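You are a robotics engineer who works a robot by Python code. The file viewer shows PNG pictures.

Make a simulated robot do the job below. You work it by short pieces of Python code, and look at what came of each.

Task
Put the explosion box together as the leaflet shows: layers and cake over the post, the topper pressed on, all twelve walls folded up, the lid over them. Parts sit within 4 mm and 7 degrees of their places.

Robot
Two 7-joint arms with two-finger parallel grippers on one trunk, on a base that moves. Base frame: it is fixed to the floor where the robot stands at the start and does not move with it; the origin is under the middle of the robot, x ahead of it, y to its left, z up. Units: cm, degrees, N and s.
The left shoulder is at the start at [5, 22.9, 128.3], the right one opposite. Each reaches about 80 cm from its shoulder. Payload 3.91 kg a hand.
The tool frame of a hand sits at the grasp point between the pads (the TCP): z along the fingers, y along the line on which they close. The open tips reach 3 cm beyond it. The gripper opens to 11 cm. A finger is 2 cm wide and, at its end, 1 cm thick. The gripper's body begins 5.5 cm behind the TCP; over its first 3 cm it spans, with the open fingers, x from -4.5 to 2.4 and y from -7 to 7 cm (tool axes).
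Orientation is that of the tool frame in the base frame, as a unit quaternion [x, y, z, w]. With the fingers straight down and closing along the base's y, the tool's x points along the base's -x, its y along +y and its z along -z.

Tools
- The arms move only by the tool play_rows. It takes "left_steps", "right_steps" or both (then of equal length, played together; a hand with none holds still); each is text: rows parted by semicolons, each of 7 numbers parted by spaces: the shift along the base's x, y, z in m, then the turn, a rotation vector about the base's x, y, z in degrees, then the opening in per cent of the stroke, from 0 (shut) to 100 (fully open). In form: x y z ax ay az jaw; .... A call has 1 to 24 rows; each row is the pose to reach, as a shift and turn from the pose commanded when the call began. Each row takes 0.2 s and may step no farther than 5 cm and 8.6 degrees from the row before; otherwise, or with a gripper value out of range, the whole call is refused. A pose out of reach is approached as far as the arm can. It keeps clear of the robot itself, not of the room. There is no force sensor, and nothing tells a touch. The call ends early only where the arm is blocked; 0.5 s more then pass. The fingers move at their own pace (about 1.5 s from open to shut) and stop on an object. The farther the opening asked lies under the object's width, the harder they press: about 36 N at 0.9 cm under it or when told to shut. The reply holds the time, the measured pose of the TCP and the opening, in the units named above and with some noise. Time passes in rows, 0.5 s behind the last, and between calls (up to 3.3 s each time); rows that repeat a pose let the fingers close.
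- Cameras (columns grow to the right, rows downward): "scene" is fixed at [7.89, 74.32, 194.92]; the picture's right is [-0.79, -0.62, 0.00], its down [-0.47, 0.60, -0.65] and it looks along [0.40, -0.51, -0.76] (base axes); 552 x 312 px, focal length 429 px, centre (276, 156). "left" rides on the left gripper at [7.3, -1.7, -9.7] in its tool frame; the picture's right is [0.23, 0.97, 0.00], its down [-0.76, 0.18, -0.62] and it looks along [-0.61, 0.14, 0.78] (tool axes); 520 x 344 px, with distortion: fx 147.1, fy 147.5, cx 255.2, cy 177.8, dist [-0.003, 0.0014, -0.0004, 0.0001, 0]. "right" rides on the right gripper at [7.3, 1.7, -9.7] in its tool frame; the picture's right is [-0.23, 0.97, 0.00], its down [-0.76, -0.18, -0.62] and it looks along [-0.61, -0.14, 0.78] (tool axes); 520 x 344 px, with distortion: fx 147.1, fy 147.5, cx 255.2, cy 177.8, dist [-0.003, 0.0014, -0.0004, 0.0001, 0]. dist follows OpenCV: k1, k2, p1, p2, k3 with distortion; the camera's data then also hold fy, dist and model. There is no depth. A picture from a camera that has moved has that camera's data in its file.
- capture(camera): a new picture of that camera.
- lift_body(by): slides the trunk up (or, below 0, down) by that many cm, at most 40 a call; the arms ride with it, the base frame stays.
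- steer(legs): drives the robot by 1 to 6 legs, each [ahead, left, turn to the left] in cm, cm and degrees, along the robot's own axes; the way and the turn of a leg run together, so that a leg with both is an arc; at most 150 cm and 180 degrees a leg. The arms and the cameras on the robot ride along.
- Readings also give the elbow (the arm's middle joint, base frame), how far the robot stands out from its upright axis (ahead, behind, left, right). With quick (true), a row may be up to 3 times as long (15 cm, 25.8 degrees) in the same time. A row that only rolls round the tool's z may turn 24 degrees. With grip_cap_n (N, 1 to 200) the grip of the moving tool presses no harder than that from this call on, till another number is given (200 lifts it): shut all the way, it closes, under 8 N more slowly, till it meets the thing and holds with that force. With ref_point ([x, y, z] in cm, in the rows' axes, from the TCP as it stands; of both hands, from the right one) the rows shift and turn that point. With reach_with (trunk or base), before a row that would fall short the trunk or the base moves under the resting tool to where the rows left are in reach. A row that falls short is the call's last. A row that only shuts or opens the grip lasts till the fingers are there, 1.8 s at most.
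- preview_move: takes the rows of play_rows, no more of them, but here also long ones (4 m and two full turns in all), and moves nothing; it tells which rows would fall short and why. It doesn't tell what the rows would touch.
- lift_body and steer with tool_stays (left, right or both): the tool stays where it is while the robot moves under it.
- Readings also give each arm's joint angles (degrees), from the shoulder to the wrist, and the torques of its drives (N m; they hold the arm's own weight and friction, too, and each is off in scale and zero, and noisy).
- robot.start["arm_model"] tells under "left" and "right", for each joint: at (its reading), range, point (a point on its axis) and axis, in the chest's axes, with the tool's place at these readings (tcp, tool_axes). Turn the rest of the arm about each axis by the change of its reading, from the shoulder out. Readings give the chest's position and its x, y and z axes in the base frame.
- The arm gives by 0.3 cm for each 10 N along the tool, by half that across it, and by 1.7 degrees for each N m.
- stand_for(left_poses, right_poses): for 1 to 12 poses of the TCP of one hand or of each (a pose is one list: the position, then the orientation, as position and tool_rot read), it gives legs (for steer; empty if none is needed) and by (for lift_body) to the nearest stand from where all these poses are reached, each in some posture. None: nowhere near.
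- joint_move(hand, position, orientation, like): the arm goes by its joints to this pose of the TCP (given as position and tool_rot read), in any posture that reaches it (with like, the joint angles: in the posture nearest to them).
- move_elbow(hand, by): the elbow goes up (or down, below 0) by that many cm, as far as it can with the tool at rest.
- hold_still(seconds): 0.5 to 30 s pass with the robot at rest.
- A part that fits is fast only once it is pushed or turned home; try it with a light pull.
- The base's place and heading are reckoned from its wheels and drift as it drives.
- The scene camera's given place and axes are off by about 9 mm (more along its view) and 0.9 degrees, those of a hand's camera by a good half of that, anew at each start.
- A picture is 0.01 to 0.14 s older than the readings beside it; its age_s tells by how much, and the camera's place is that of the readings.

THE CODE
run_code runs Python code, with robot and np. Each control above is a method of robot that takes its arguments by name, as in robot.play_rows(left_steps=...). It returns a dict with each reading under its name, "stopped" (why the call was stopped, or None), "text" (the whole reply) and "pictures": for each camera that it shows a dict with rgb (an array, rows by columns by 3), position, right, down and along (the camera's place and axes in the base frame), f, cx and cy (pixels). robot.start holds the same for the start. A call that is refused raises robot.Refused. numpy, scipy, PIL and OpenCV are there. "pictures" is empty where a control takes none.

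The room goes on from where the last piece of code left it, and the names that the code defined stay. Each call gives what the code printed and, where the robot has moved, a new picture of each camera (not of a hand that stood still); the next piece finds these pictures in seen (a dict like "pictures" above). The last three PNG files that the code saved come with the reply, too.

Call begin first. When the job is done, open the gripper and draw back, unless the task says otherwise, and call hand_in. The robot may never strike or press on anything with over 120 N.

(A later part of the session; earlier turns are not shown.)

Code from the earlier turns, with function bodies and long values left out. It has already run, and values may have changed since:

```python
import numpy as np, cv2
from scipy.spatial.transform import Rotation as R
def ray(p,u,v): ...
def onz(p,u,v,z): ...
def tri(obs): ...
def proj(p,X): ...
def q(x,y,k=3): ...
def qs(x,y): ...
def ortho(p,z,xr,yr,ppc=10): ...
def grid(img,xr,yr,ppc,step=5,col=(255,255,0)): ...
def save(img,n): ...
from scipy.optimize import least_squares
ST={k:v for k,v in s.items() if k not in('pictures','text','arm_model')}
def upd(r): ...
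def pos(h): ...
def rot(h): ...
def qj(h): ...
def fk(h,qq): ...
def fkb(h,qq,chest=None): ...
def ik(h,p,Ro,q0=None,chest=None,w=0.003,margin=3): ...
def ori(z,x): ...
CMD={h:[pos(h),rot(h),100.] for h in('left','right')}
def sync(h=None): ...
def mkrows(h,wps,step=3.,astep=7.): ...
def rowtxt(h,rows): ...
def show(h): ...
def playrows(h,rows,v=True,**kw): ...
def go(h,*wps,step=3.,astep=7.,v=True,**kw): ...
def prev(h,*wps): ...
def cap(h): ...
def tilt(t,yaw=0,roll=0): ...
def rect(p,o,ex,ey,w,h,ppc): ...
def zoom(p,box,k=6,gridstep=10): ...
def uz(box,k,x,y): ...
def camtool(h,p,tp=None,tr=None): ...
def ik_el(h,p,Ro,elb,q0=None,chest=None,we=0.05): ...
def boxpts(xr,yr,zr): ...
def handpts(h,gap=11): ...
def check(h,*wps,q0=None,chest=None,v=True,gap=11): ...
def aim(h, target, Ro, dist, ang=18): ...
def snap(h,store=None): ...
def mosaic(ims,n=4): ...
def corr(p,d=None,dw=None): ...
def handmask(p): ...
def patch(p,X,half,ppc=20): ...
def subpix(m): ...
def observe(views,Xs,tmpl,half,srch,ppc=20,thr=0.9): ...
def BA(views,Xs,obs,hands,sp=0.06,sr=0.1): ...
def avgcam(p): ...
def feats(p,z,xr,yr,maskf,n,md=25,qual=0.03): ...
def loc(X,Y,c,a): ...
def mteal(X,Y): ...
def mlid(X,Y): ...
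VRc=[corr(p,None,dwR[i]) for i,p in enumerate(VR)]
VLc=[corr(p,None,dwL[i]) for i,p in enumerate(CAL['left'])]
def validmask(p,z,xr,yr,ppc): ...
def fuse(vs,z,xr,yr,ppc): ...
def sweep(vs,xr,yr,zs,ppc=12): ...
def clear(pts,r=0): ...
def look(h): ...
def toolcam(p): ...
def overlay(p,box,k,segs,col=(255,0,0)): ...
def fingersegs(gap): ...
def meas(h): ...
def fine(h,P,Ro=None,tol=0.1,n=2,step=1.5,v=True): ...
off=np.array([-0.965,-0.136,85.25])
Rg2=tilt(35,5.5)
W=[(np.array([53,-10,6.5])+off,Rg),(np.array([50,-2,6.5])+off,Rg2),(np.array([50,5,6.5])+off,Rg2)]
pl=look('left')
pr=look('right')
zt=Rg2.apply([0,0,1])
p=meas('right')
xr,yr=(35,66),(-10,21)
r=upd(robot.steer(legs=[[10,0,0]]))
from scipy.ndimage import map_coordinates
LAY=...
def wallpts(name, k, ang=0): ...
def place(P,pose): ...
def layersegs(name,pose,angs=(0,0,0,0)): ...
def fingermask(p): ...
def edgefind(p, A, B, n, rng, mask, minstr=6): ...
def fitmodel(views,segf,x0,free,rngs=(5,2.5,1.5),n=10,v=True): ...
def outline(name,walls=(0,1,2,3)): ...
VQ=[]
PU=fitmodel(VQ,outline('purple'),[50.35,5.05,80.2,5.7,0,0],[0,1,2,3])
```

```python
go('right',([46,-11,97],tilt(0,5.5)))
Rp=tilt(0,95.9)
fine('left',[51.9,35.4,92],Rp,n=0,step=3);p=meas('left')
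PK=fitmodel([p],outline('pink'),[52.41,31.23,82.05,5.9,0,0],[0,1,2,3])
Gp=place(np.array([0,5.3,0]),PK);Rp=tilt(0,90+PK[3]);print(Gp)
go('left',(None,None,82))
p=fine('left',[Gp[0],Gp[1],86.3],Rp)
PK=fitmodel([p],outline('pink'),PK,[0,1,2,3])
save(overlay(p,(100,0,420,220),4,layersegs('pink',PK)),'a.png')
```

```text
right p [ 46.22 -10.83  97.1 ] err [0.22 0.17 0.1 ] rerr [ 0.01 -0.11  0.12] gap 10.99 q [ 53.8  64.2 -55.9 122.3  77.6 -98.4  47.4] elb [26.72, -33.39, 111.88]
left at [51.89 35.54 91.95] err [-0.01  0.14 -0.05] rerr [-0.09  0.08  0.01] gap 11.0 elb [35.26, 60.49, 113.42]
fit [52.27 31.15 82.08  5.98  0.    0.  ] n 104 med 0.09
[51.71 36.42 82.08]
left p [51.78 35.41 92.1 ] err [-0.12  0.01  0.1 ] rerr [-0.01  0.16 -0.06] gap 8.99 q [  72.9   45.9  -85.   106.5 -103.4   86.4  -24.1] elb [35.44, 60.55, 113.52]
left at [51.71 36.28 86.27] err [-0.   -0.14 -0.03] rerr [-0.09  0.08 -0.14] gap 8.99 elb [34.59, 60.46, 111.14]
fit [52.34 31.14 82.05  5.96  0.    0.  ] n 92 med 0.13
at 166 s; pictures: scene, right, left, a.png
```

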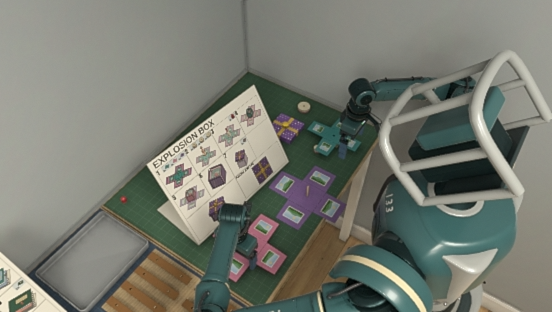

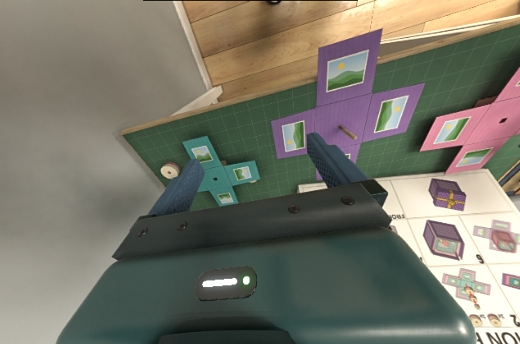

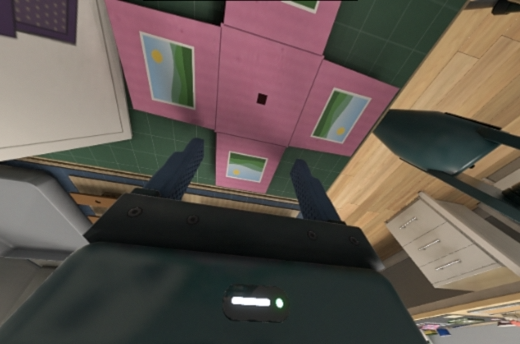

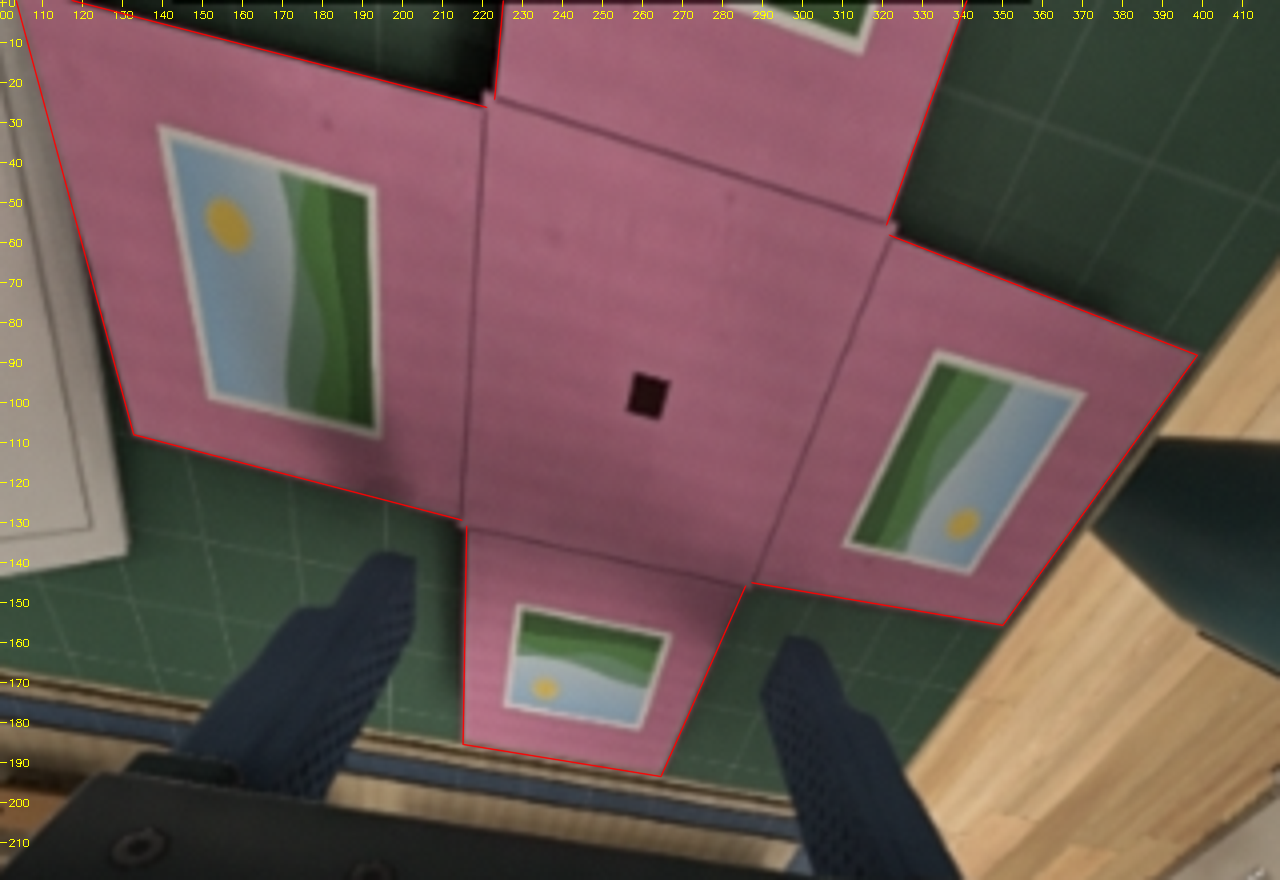

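```python
print(ST['stands out'],ST['right_joint torques'],ST['right_elbow'])
go('right',([48,-3,98],tilt(0,5.5)))
print(ST['stands out'],ST['right_joint torques'],ST['right_elbow'])
r=upd(robot.move_elbow(hand='right',by=-6));show('right')
print(ST['stands out'],ST['right_joint torques'],ST['right_elbow'])
```

```text
[49.4, 29.5, 49.8, 57.1] [8.46, 3.51, 5.01, 1.44, 0.08, 0.08, 0.02] [26.59, -33.53, 111.97]
right p [48.01 -2.78 97.97] err [ 0.01  0.22 -0.03] rerr [-0.12  0.11 -0.23] gap 10.99 q [  61.3   48.6  -61.9  118.5   76.  -103.8   58.6] elb [33.28, -28.21, 110.45]
[49.4, 29.5, 49.8, 51.8] [9.68, 2.28, 5.21, 2.09, -0.01, 0.24, -0.08] [33.28, -28.21, 110.45]
right p [48.01 -2.82 97.95] err [ 0.01  0.18 -0.05] rerr [-0.    0.   -0.11] gap 10.99 q [  47.9   41.7  -44.9  118.6   68.  -115.1   54.6] elb [32.47, -25.41, 105.3]
[49.4, 29.5, 49.8, 49.6] [10.79, 1.96, 4.21, 2.5, 0.1, 0.11, 0.01] [32.47, -25.41, 105.3]
at 168 s; pictures: scene, right
```

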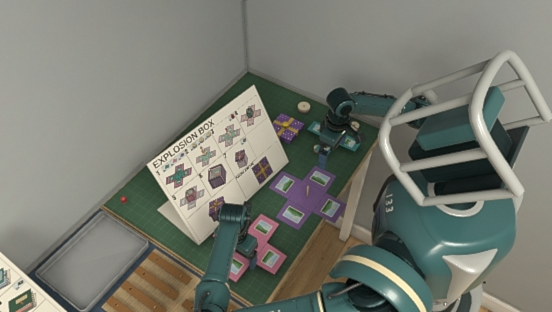

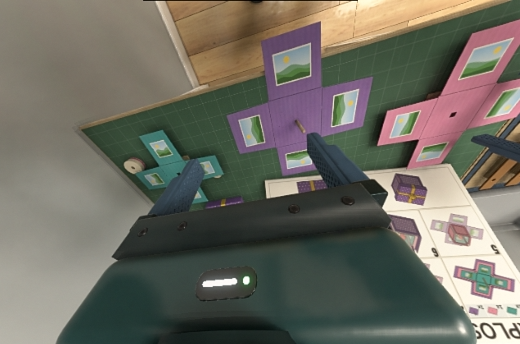

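```python
def armpts(h,qq=None):
    qq=qj(h) if qq is None else qq
    p,Rm,pts=fkb(h,qq)
    sg=-1 if h=='left' else 1
    S=[(p+Rm@np.array(c),r) for c,r in[((0,0,1.5),1.5),((0,5,1),1.8),((0,-5,1),1.8),((0,5,-3),2),((0,-5,-3),2),((-1,4,-8),4),((-1,-4,-8),4),((-1,0,-8),4),((0,0,-13),5),((0,0,-19),5.5),((7.8,1.7*sg,-10.5),3.2)]]
    S+=[(c,5.5) for c in np.linspace(pts[3],pts[5],6)]
    return S
def armgap(h,qq):
    o='left' if h=='right' else 'right';A=armpts(h,qq);B=armpts(o)
    return min(np.linalg.norm(a-b)-ra-rb for a,ra in A for b,rb in B)
def guard(h,rows):
    qq=qj(h);bad=[]
    for i,(p,Ro,j) in enumerate(rows):
        if i%2 and i!=len(rows)-1: continue
        qq,e=ik(h,p,Ro,qq);pts=fkb(h,qq)[2]
        ch=clear(Ro.apply(handpts(h,min(11,max(j*0.11,ST[h+'_finger_gap']))))+p)
        ca=np.minimum(clear(np.linspace(pts[3],pts[5],8),5.5),clear(pts[3],7.3))
        g=armgap(h,qq)
        if ch[:3].min()<0.8 or ch[3]<-0.25 or ca.min()<1.2 or e>0.3 or g<1: bad.append((i,ch.round(1),ca.round(1),round(e,2),round(g,1)))
    return bad
def go(h,*wps,step=3.,astep=7.,v=True,force=False,**kw):
    rows=mkrows(h,wps,step,astep)
    if not force:
        bad=guard(h,rows)
        if bad: print('GUARD',h,bad[0],bad[-1]);raise RuntimeError('guard')
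    return playrows(h,rows,v,**kw)
go('right',([57,-17,95],tilt(0,5.5)))
Gp=place(np.array([0,5.3,0]),PK)
p=fine('left',[Gp[0],Gp[1],84.3],tilt(0,90+PK[3]),step=0.7)
go('left',(None,None,0),grip_cap_n=15)
pa=meas('left')
go('left',([Gp[0],Gp[1],85.8],None),step=0.3)
pb=meas('left')
def intool(p,x0,name,walls=(0,1,2,3)):
    x=fitmodel([p],outline(name,walls),x0,[0,1,2,3,4,5])
    Rw=R.from_euler('xy',x[4:6],degrees=True)*R.from_euler('z',x[3],degrees=True)
    return x,p['rot'].inv().apply(x[:3]-p['tp']),p['rot'].inv()*Rw
xa,ha,Ra=intool(pa,PK,'pink');xb,hb,Rb=intool(pb,PK+[0,0,1.5,0,0,0],'pink');print(ha,hb)
save(overlay(pb,(100,0,420,220),4,layersegs('pink',xb)),'a.png')
```

```text
right p [ 57.21 -16.95  95.1 ] err [0.21 0.05 0.1 ] rerr [ 0. -0.  0.] gap 10.99 q [ 55.3  54.1 -52.1  92.4  70.7 -99.   25.1] elb [30.86, -30.41, 109.7]
left at [51.8  36.42 84.33] err [0.01 0.01 0.03] rerr [-0.01  0.16 -0.12] gap 8.99 elb [34.58, 60.04, 110.34]
left p [51.8  36.34 84.29] err [ 0.01 -0.07 -0.01] rerr [-0.01  0.16 -0.12] gap 7.02 q [  65.3   44.7  -88.5  100.4 -110.3   77.8  -26.9] elb [34.58, 59.81, 110.33]
left p [51.94 36.38 85.81] err [ 0.15 -0.03  0.01] rerr [-0.01  0.16 -0.12] gap 7.02 q [  66.6   45.3  -87.7  101.9 -109.1   79.5  -26.6] elb [34.58, 60.07, 111.21]
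fit [52.38 31.12 82.06  5.75 -0.43  0.57] n 70 med 0.18
fit [52.57 31.25 83.05  5.65  4.73  0.77] n 65 med 0.07
[ 5.32 -0.04  2.28] [ 5.23 -0.15  2.79]
at 174 s; pictures: scene, right, left, a.png
```

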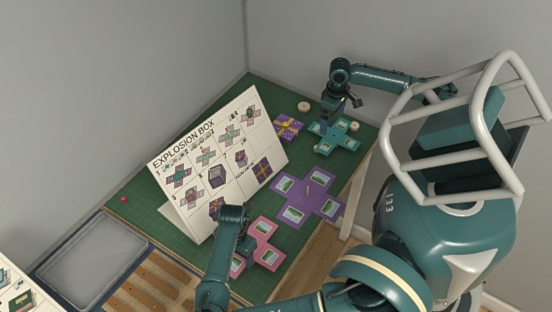

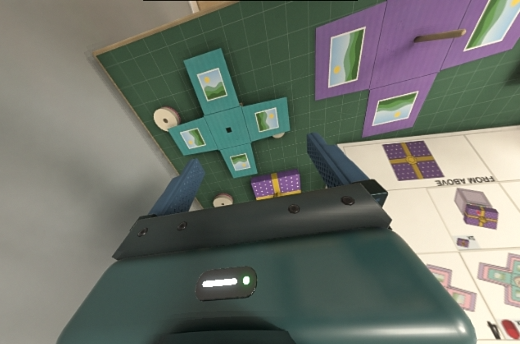

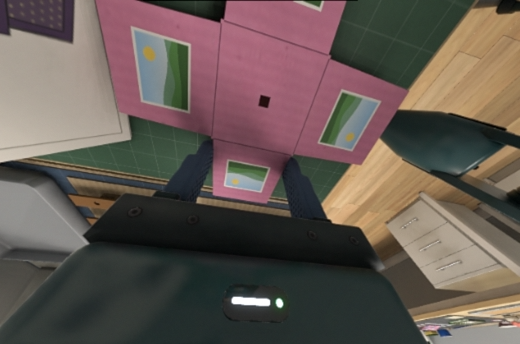

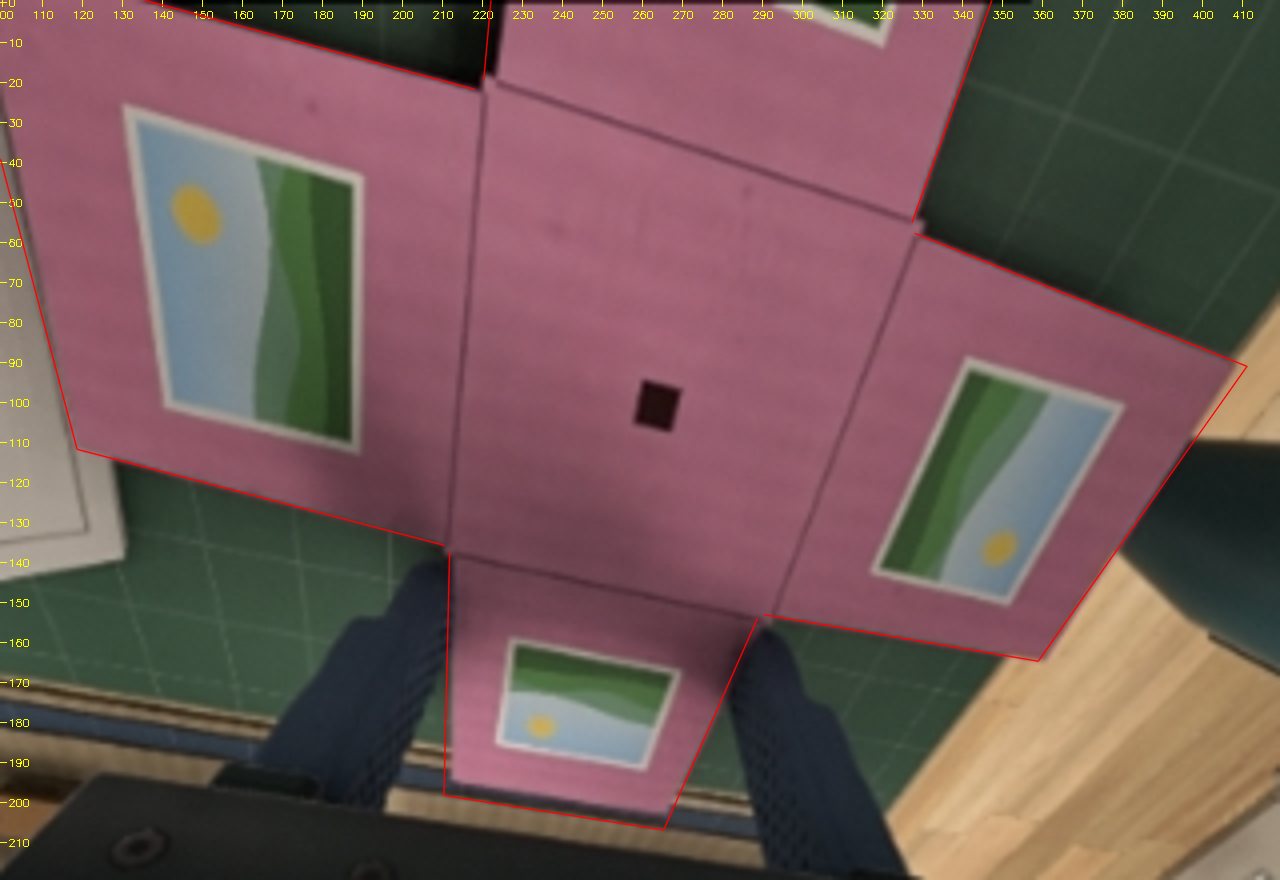

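```python
def outline2(name,walls=(0,1,2,3),hole=True,crease=False):
    def segf(x):
        o=[]
        for k in walls:
            P=place(wallpts(name,k,x[6+k]),x[:6]);o+=[(P[0],P[1]),(P[1],P[2]),(P[2],P[3])]
        if hole:
            H=place(np.array([[.39,.39,0],[-.39,.39,0],[-.39,-.39,0],[.39,-.39,0]]),x[:6]);o+=[(H[i],H[(i+1)%4]) for i in range(4)]
        return o
    return segf
go('left',([Gp[0],Gp[1],90.5],None),step=1.0)
pb=meas('left')
x=fitmodel([pb],outline2('pink'),np.r_[xb+[0,0,4.7,0,0,0],0,0,0,0],[0,1,2,3,4,5,7])
print(pb['rot'].inv().apply(x[:3]-pb['tp']))
x=fitmodel([pb],outline2('pink'),x,[0,1,2,3,4,5,6,7,8])
save(overlay(pb,(100,0,420,220),4,layersegs('pink',x[:6],x[6:])),'a.png')
```

```text
left p [51.8  36.43 90.76] err [0.01 0.02 0.26] rerr [-0.01  0.16 -0.12] gap 7.02 q [  71.9   47.1  -86.5  106.  -104.5   84.1  -25.3] elb [34.8, 61.15, 113.5]
fit [52.35 31.2  87.84  5.76  8.19  0.88  0.   -8.59  0.    0.  ] n 116 med 0.07
[ 5.27 -0.03  2.87]
fit [52.36 31.19 87.87  5.77  8.33  0.87 -0.37 -9.1  -0.24  0.  ] n 118 med 0.07
at 176 s; pictures: scene, left, a.png
```

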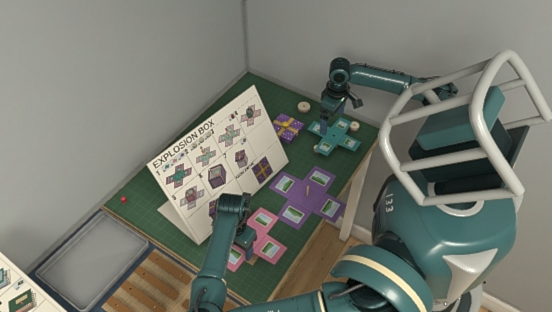

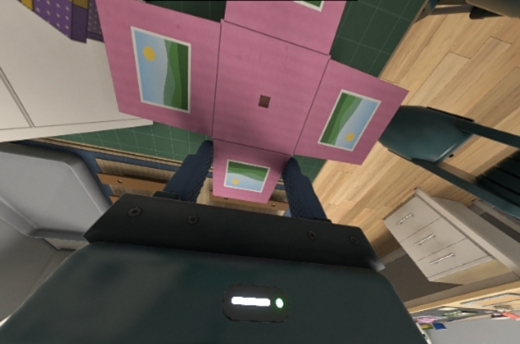

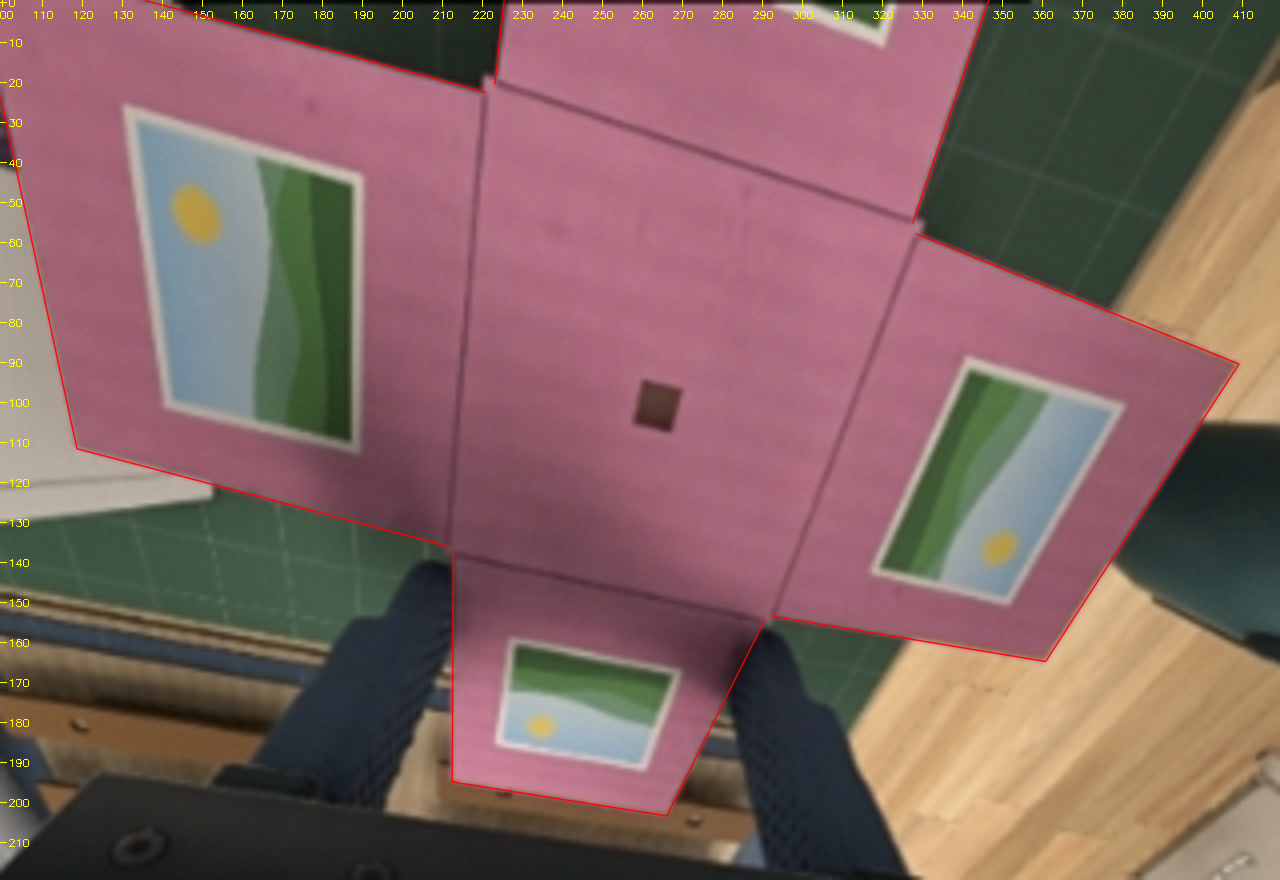

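```python
ht=np.array([5.27,-0.03,2.87])
Rp=tilt(0,96.0)
def tcp_for(center,Ro,ht): return np.array(center,float)-Ro.apply(ht)
go('left',(tcp_for([51,20,89],Rp,ht),Rp),(tcp_for([50.37,5.08,89],Rp,ht),Rp),step=2)
p=fine('left',tcp_for([50.37,5.08,86.4],Rp,ht),Rp,step=0.8)
x=fitmodel([p],outline2('pink'),[50.37,5.08,86.4,5.85,8.2,0.88,0,-8.6,0,0],[0,1,2,3,4,5,7])
def circ(c,r,n=24): 
    a=np.linspace(0,2*np.pi,n+1);return np.array(c)+r*np.stack([np.cos(a),np.sin(a),0*a],1)
save(overlay(p,(235,75,295,125),18,[circ([50.37,5.08,85.5],0.28)]),'a.png')
pr=meas('right')
```

```text
left p [49.78 10.3  91.94] err [-0.01 -0.02  0.07] rerr [ 0.08  0.09 -0.16] gap 7.02 q [  73.5    3.6  -87.4   85.4 -106.4   90.3   -3.1] elb [43.14, 39.6, 111.47]
left at [49.72 10.4  89.35] err [-0.06  0.09  0.08] rerr [-0.02  0.32 -0.16] gap 7.02 elb [43.05, 39.72, 110.41]
fit [50.29  5.16 86.46  5.75  8.01  0.88  0.   -8.61  0.    0.  ] n 116 med 0.07
at 180 s; pictures: scene, left, a.png
```

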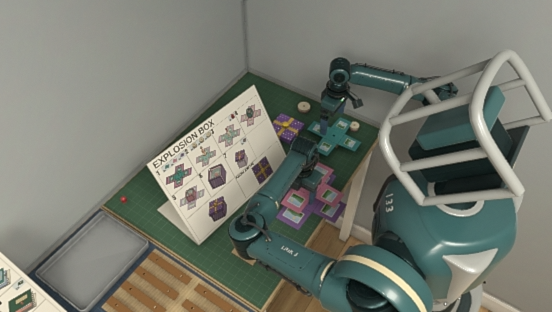

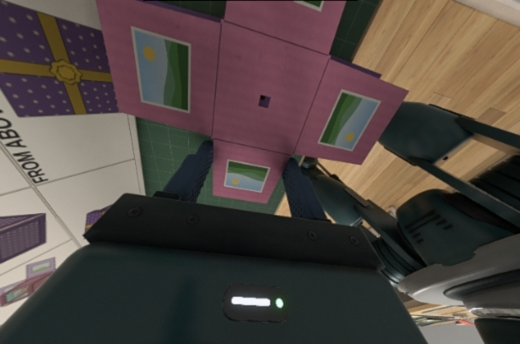

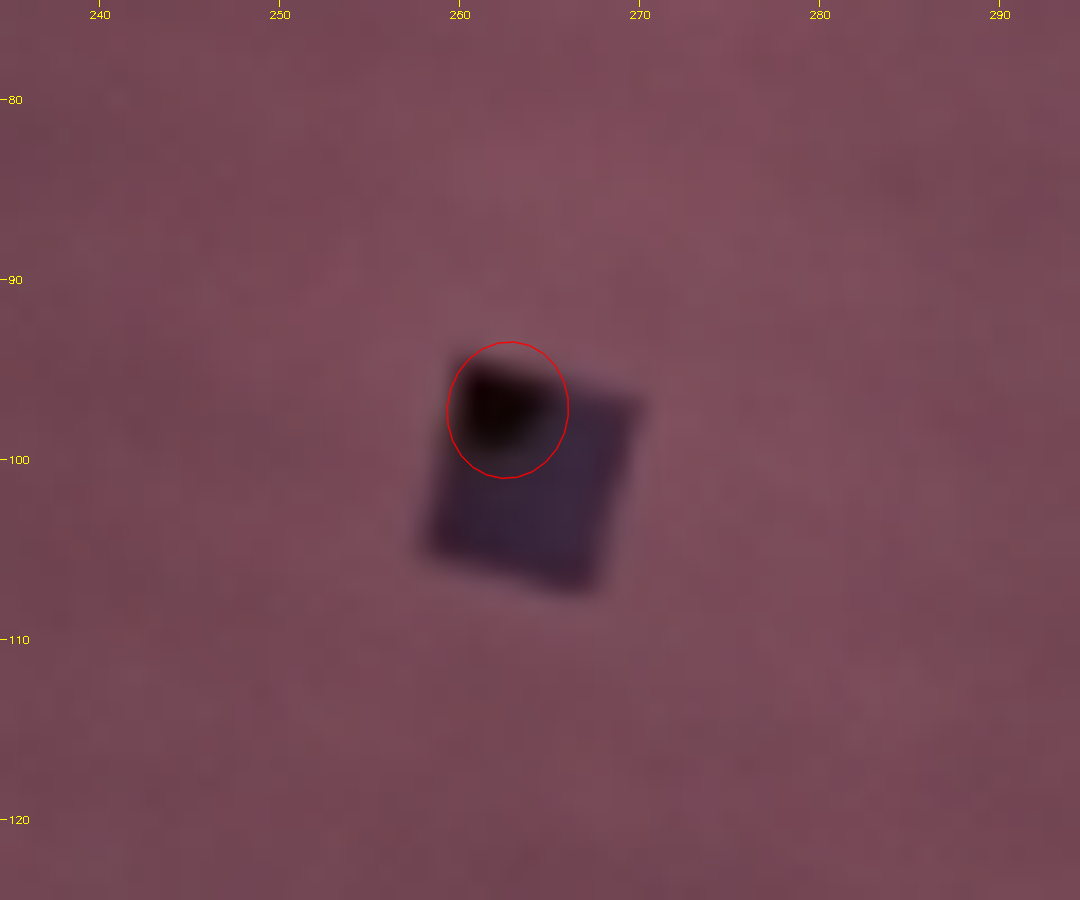

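```python
def nudge(h,d,step=0.3,Ro=None): go(h,(CMD[h][0]+np.array(d,float),Ro),step=step,v=False)
def bright(p,g=1.8):
    n=dict(p);n['rgb']=(255*(p['rgb']/255.)**(1/g)).astype(np.uint8);return n
nudge('left',[0.13,-0.14,-0.55])
p=meas('left');print(p['tp'])
x=fitmodel([p],outline2('pink'),[50.4,5.05,85.9,5.85,8.2,0.88,0,-8.6,0,0],[0,1,2,3,4,5,7])
save(overlay(bright(p),(245,80,285,120),20,[circ([x[0],x[1],85.5],0.28)]),'a.png')
```

```text
[50.   10.31 88.82]
fit [50.57  5.07 85.94  5.65  7.99  0.86  0.   -8.45  0.    0.  ] n 114 med 0.08
at 181 s; pictures: scene, left, a.png
```

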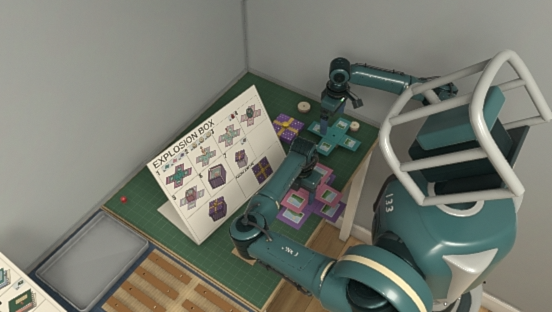

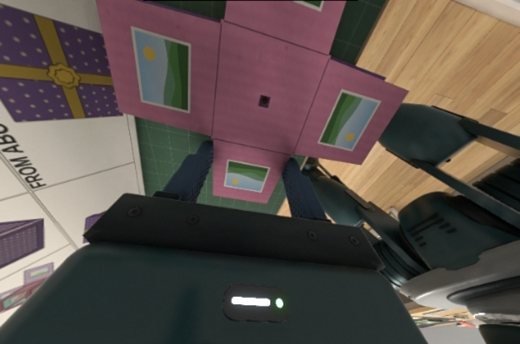

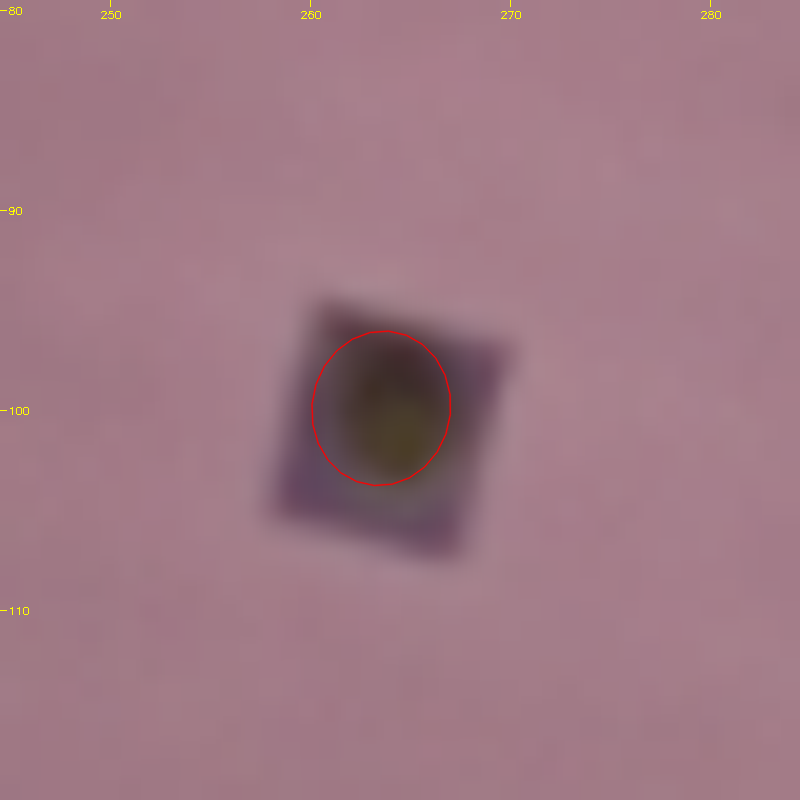

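```python
nudge('left',[-0.06,0.06,0])
nudge('left',[0,0,-1.3],step=0.2)
p=meas('left');print(p['tp'])
x=fitmodel([p],outline2('pink'),[50.4,5.05,84.6,5.85,8.2,0.88,0,-8.6,0,0],[0,1,2,3,4,5,7])
save(overlay(bright(p),(245,80,285,120),20,[circ([x[0],x[1],85.5],0.28)]),'a.png')
```

```text
[49.88 10.22 87.41]
fit [50.43  4.99 84.54  5.68  7.59  0.88  0.   -7.52  0.    0.  ] n 112 med 0.11
at 183 s; pictures: scene, left, a.png
```

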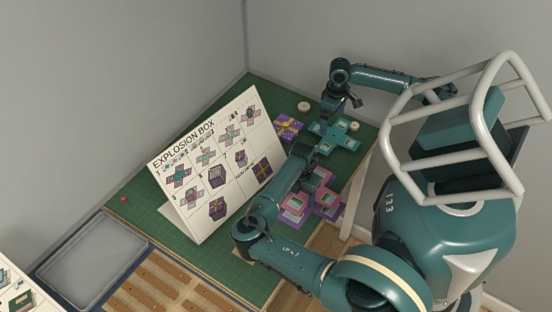

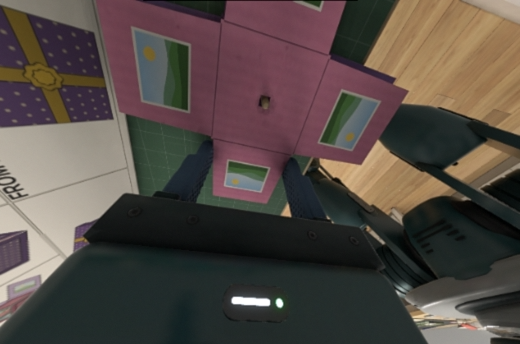

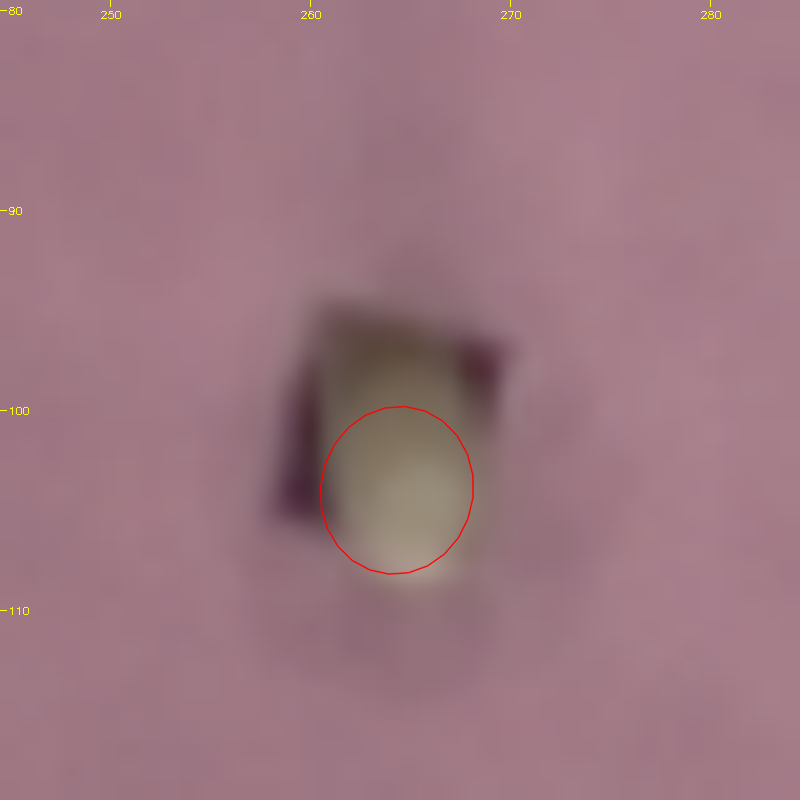

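```python
nudge('left',[0,0,-3.0],step=0.4)
p=meas('left');print(p['tp'])
x=fitmodel([p],outline2('pink'),[50.4,5.05,81.7,5.85,6,0.88,0,-6,0,0],[0,1,2,3,4,5,7])
nudge('left',[0,0,83.5-p['tp'][2]],step=0.25)
p=meas('left');print(p['tp'])
x=fitmodel([p],outline2('pink'),[50.4,5.05,81.0,5.85,2,0.88,0,-2,0,0],[0,1,2,3,4,5,7])
go('left',(None,None,76))
nudge('left',[0,0,8],step=1.5)
p=meas('left')
x=fitmodel([p],outline2('pink',hole=False),[50.4,5.05,80.5,5.85,0,0,0,0,0,0],[0,1,2,3,6,7,8,9])
xr,yr=(36,65),(-9,20)
save(grid(ortho(bright(p,1.3),80.4,xr,yr,30),xr,yr,30),'a.png')
```

```text
[49.93 10.34 84.49]
fit [50.48  5.09 81.6   5.72  8.2   1.05  0.   -8.37  0.    0.  ] n 104 med 0.12
[49.93 10.26 83.46]
fit [50.5   4.98 80.79  5.75  5.14  0.75  0.   -5.8   0.    0.  ] n 103 med 0.1
left p [50.   10.16 83.46] err [ 0.14 -0.08  0.03] rerr [-0.01  0.16  0.  ] gap 8.42 q [  66.5    2.1  -93.2   77.7 -112.2   81.4   -6.6] elb [42.09, 38.72, 107.81]
fit [50.48  5.05 80.11  5.83  0.    0.    0.92  0.95  1.08  1.94] n 107 med 0.05
at 188 s; pictures: scene, left, a.png
```

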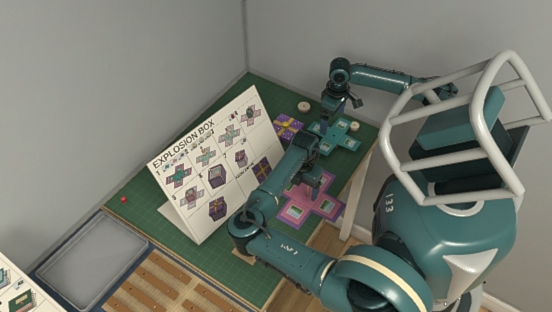

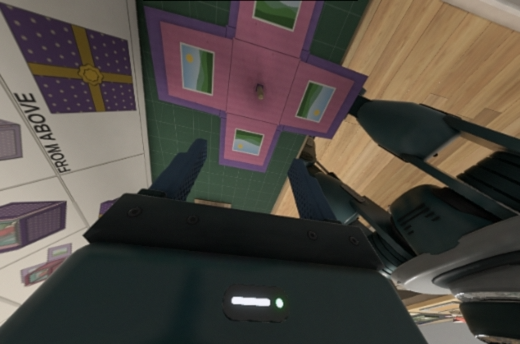

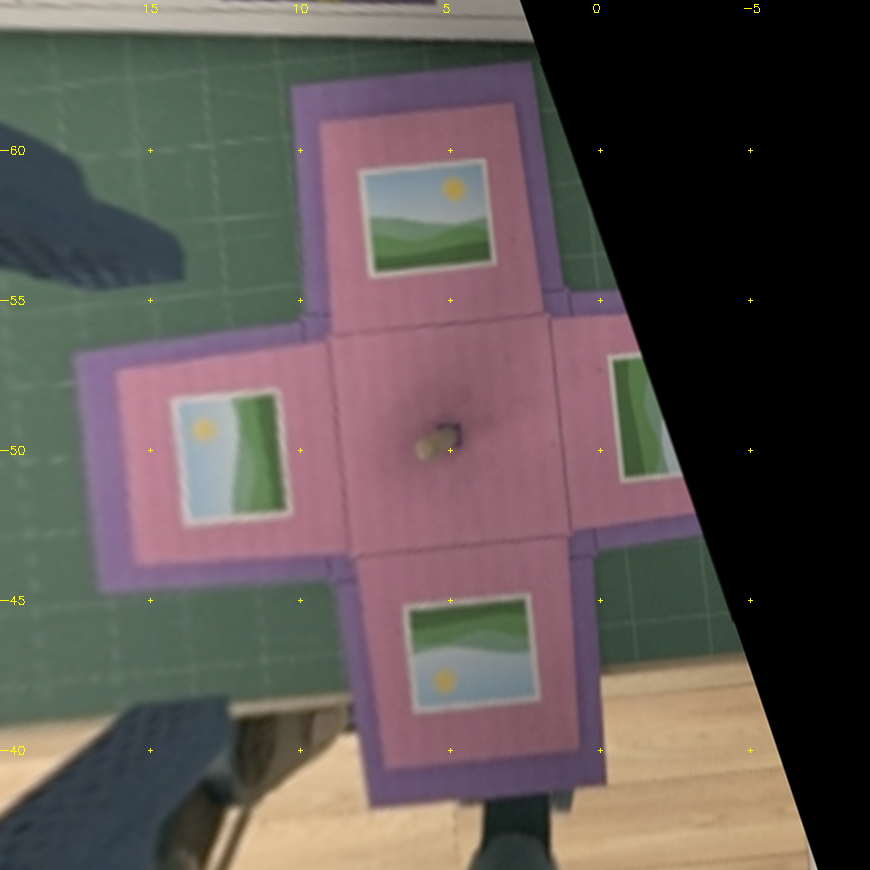

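```python
go('left',([47,32,96],tilt(0,60),100))
TE=np.array([57.65,-20.95,82.07,5.8,0,0])
G=place(np.array([4.6,0,0]),TE);Rt=tilt(0,5.8)
go('right',(None,None,68))
p=fine('right',[G[0],G[1],87],Rt)
TE=fitmodel([p],outline('teal'),TE,[0,1,2,3])
save(overlay(p,(100,0,420,220),4,layersegs('teal',TE)),'a.png')
```

```text
left p [47.15 32.08 95.94] err [ 0.15  0.08 -0.06] rerr [-0.04 -0.16  0.1 ] gap 10.99 q [ 78.2  45.  -86.5 117.7 -99.7  89.5 -47.8] elb [36.01, 60.12, 115.78]
right p [ 57.2  -16.97  95.09] err [0.2  0.03 0.09] rerr [ 0. -0.  0.] gap 7.47 q [ 55.3  54.2 -52.1  92.5  70.6 -98.9  25.1] elb [30.72, -30.43, 110.27]
right at [ 62.17 -20.47  87.04] err [-0.06  0.02  0.04] rerr [-0.   -0.    0.04] gap 7.47 elb [32.79, -27.45, 108.07]
fit [ 57.69 -20.92  82.1    5.91   0.     0.  ] n 103 med 0.11
at 195 s; pictures: scene, right, left, a.png
```

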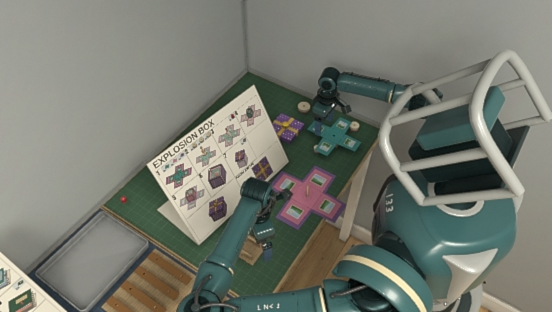

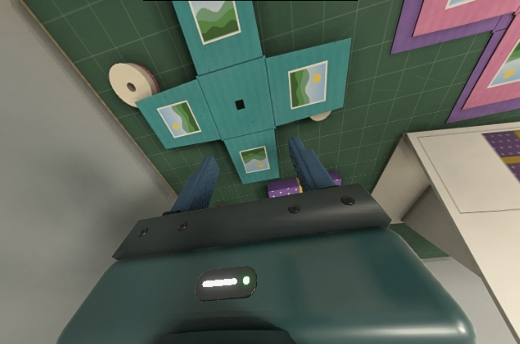

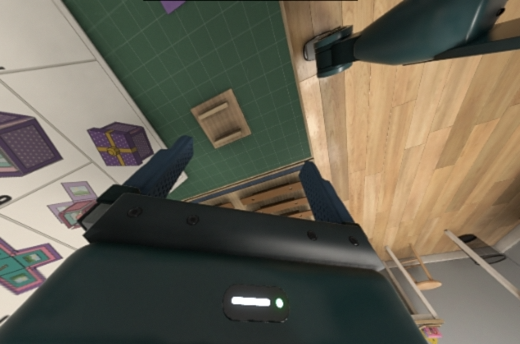

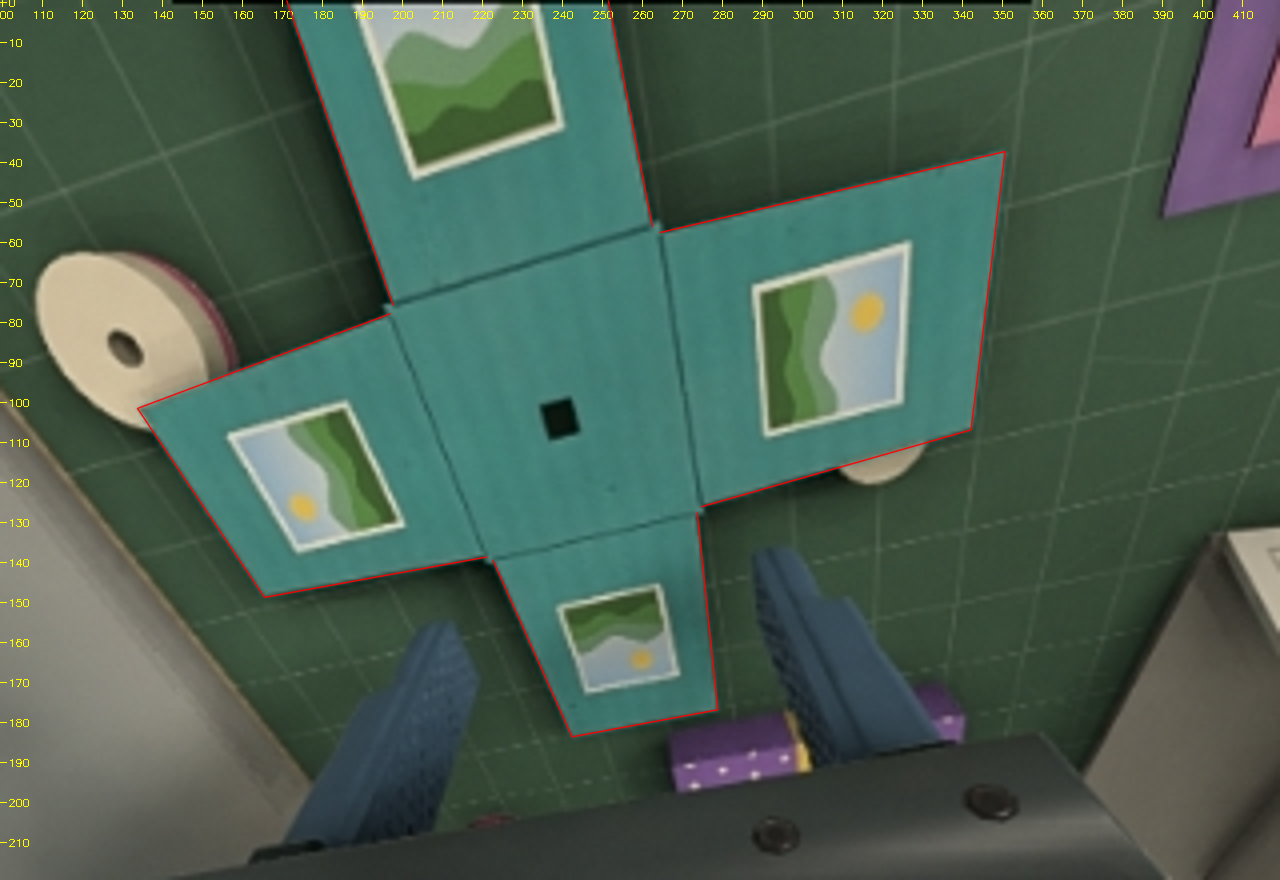

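```python
G=place(np.array([4.6,0,0]),TE);Rt=tilt(0,TE[3])
p=fine('right',[G[0],G[1],84.35],Rt,step=0.7)
go('right',(None,None,0),grip_cap_n=15)
nudge('right',[0,0,2],step=0.4);nudge('right',[0,0,5.5],step=1.2)
p=meas('right')
x=np.r_[TE[:2],p['tp'][2]-2.7,TE[3],0,-7,-7,0,0,0]
x=fitmodel([p],outline2('teal'),x,[0,1,2,3,4,5,6],rngs=(8,5,2.5,1.5))
ht=p['rot'].inv().apply(x[:3]-p['tp']);print(ht);xt=x
save(overlay(p,(100,0,420,220),4,layersegs('teal',x[:6],x[6:])),'a.png')
```

```text
right at [ 62.18 -20.49  84.25] err [-0.08 -0.05 -0.1 ] rerr [-0.01  0.11 -0.07] gap 7.47 elb [32.77, -26.88, 107.19]
right p [ 62.21 -20.44  84.19] err [-0.06  0.01 -0.16] rerr [-0.01  0.11  0.04] gap 5.42 q [ 53.2  44.8 -57.5  66.5  65.1 -84.3  10. ] elb [32.77, -26.88, 107.19]
fit [ 57.56 -20.8   89.39   5.73   0.61  -4.34  -3.1    0.     0.     0.  ] n 120 med 0.16
[4.48 0.03 2.47]
at 200 s; pictures: scene, right, a.png
```

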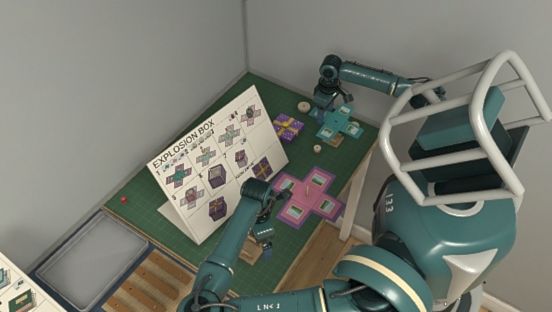

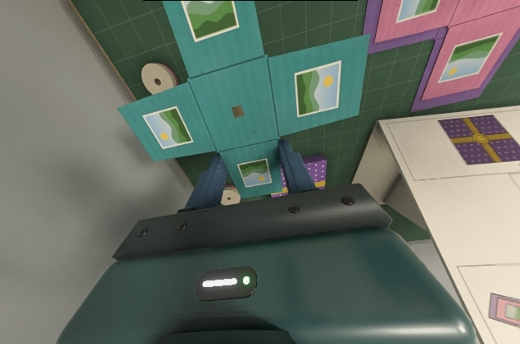

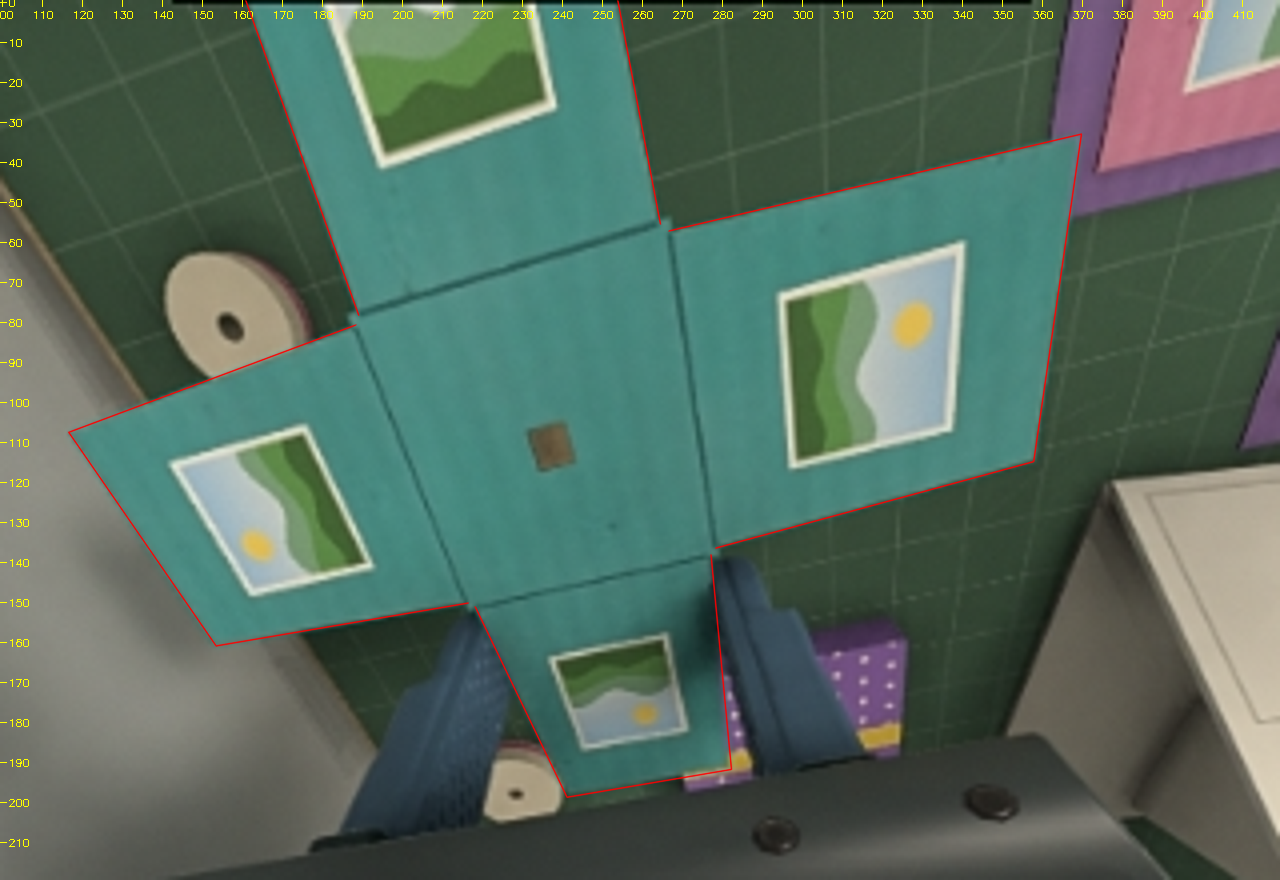

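```python
Rt=tilt(0,6.0)
go('right',(tcp_for([52,-8,89.3],Rt,ht),Rt),(tcp_for([50.42,5.05,88.5],Rt,ht),Rt),step=2)
p=fine('right',tcp_for([50.42,5.05,86.2],Rt,ht),Rt,step=0.8)
x=fitmodel([p],outline2('teal'),np.r_[50.42,5.05,86.2,xt[3:]],[0,1,2,3,4,5,6])
save(overlay(bright(p),(218,90,258,130),20,[circ([x[0],x[1],85.5],0.28)]),'a.png')
```

```text
right p [54.78  5.74 90.69] err [-0.1   0.25 -0.28] rerr [ 0.    0.   -0.04] gap 5.42 q [  55.2   26.5  -62.    95.1   59.6 -101.9   52.1] elb [37.82, -18.44, 104.68]
right at [54.81  5.49 88.69] err [-0.07 -0.01  0.02] rerr [ 0.    0.   -0.04] gap 5.42 elb [37.25, -18.61, 104.14]
fit [50.37  5.02 86.22  5.78  0.77 -4.74 -4.64  0.    0.    0.  ] n 123 med 0.11
at 205 s; pictures: scene, right, a.png
```

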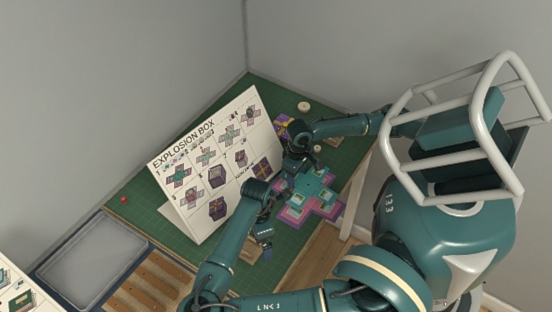

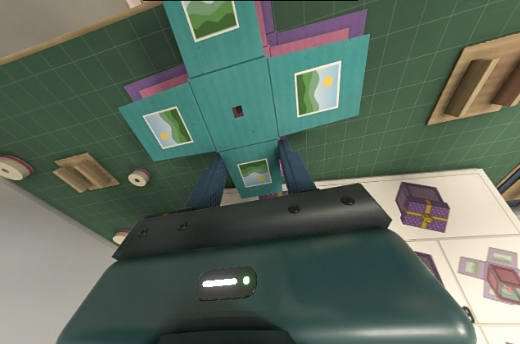

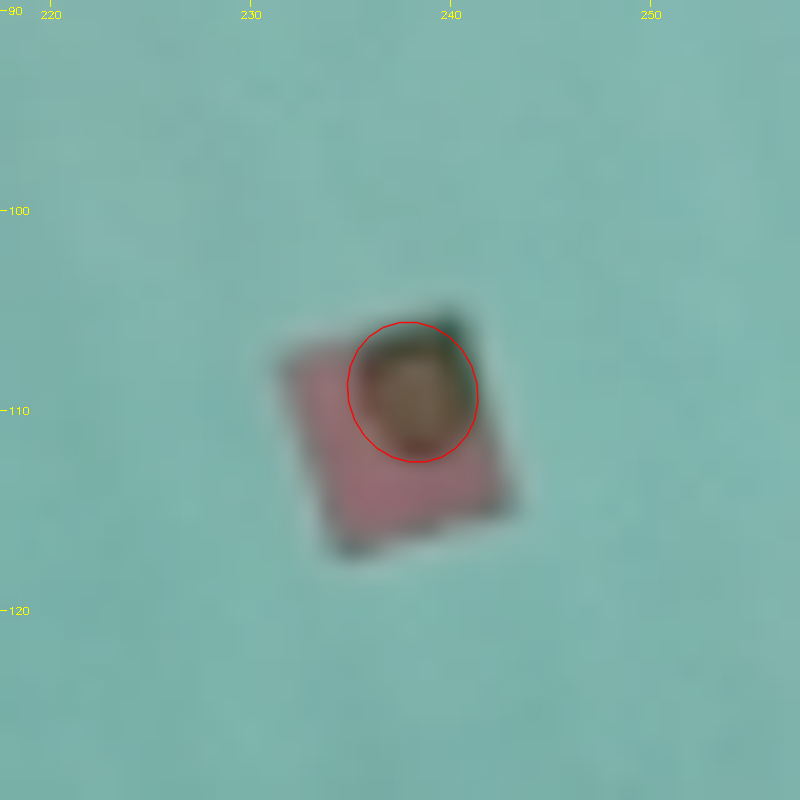

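```python
nudge('right',[0.0,0.02,-1.6],step=0.2)
p=meas('right');print(p['tp'])
x=fitmodel([p],outline2('teal'),np.r_[50.42,5.05,84.6,xt[3:]],[0,1,2,3,4,5,6])
save(overlay(bright(p),(218,90,258,130),20,[circ([x[0],x[1],85.5],0.28)]),'a.png')
```

```text
[54.74  5.55 87.22]
fit [50.32  5.1  84.62  5.71  0.89 -7.11 -6.26  0.    0.    0.  ] n 119 med 0.16
at 207 s; pictures: scene, right, a.png
```

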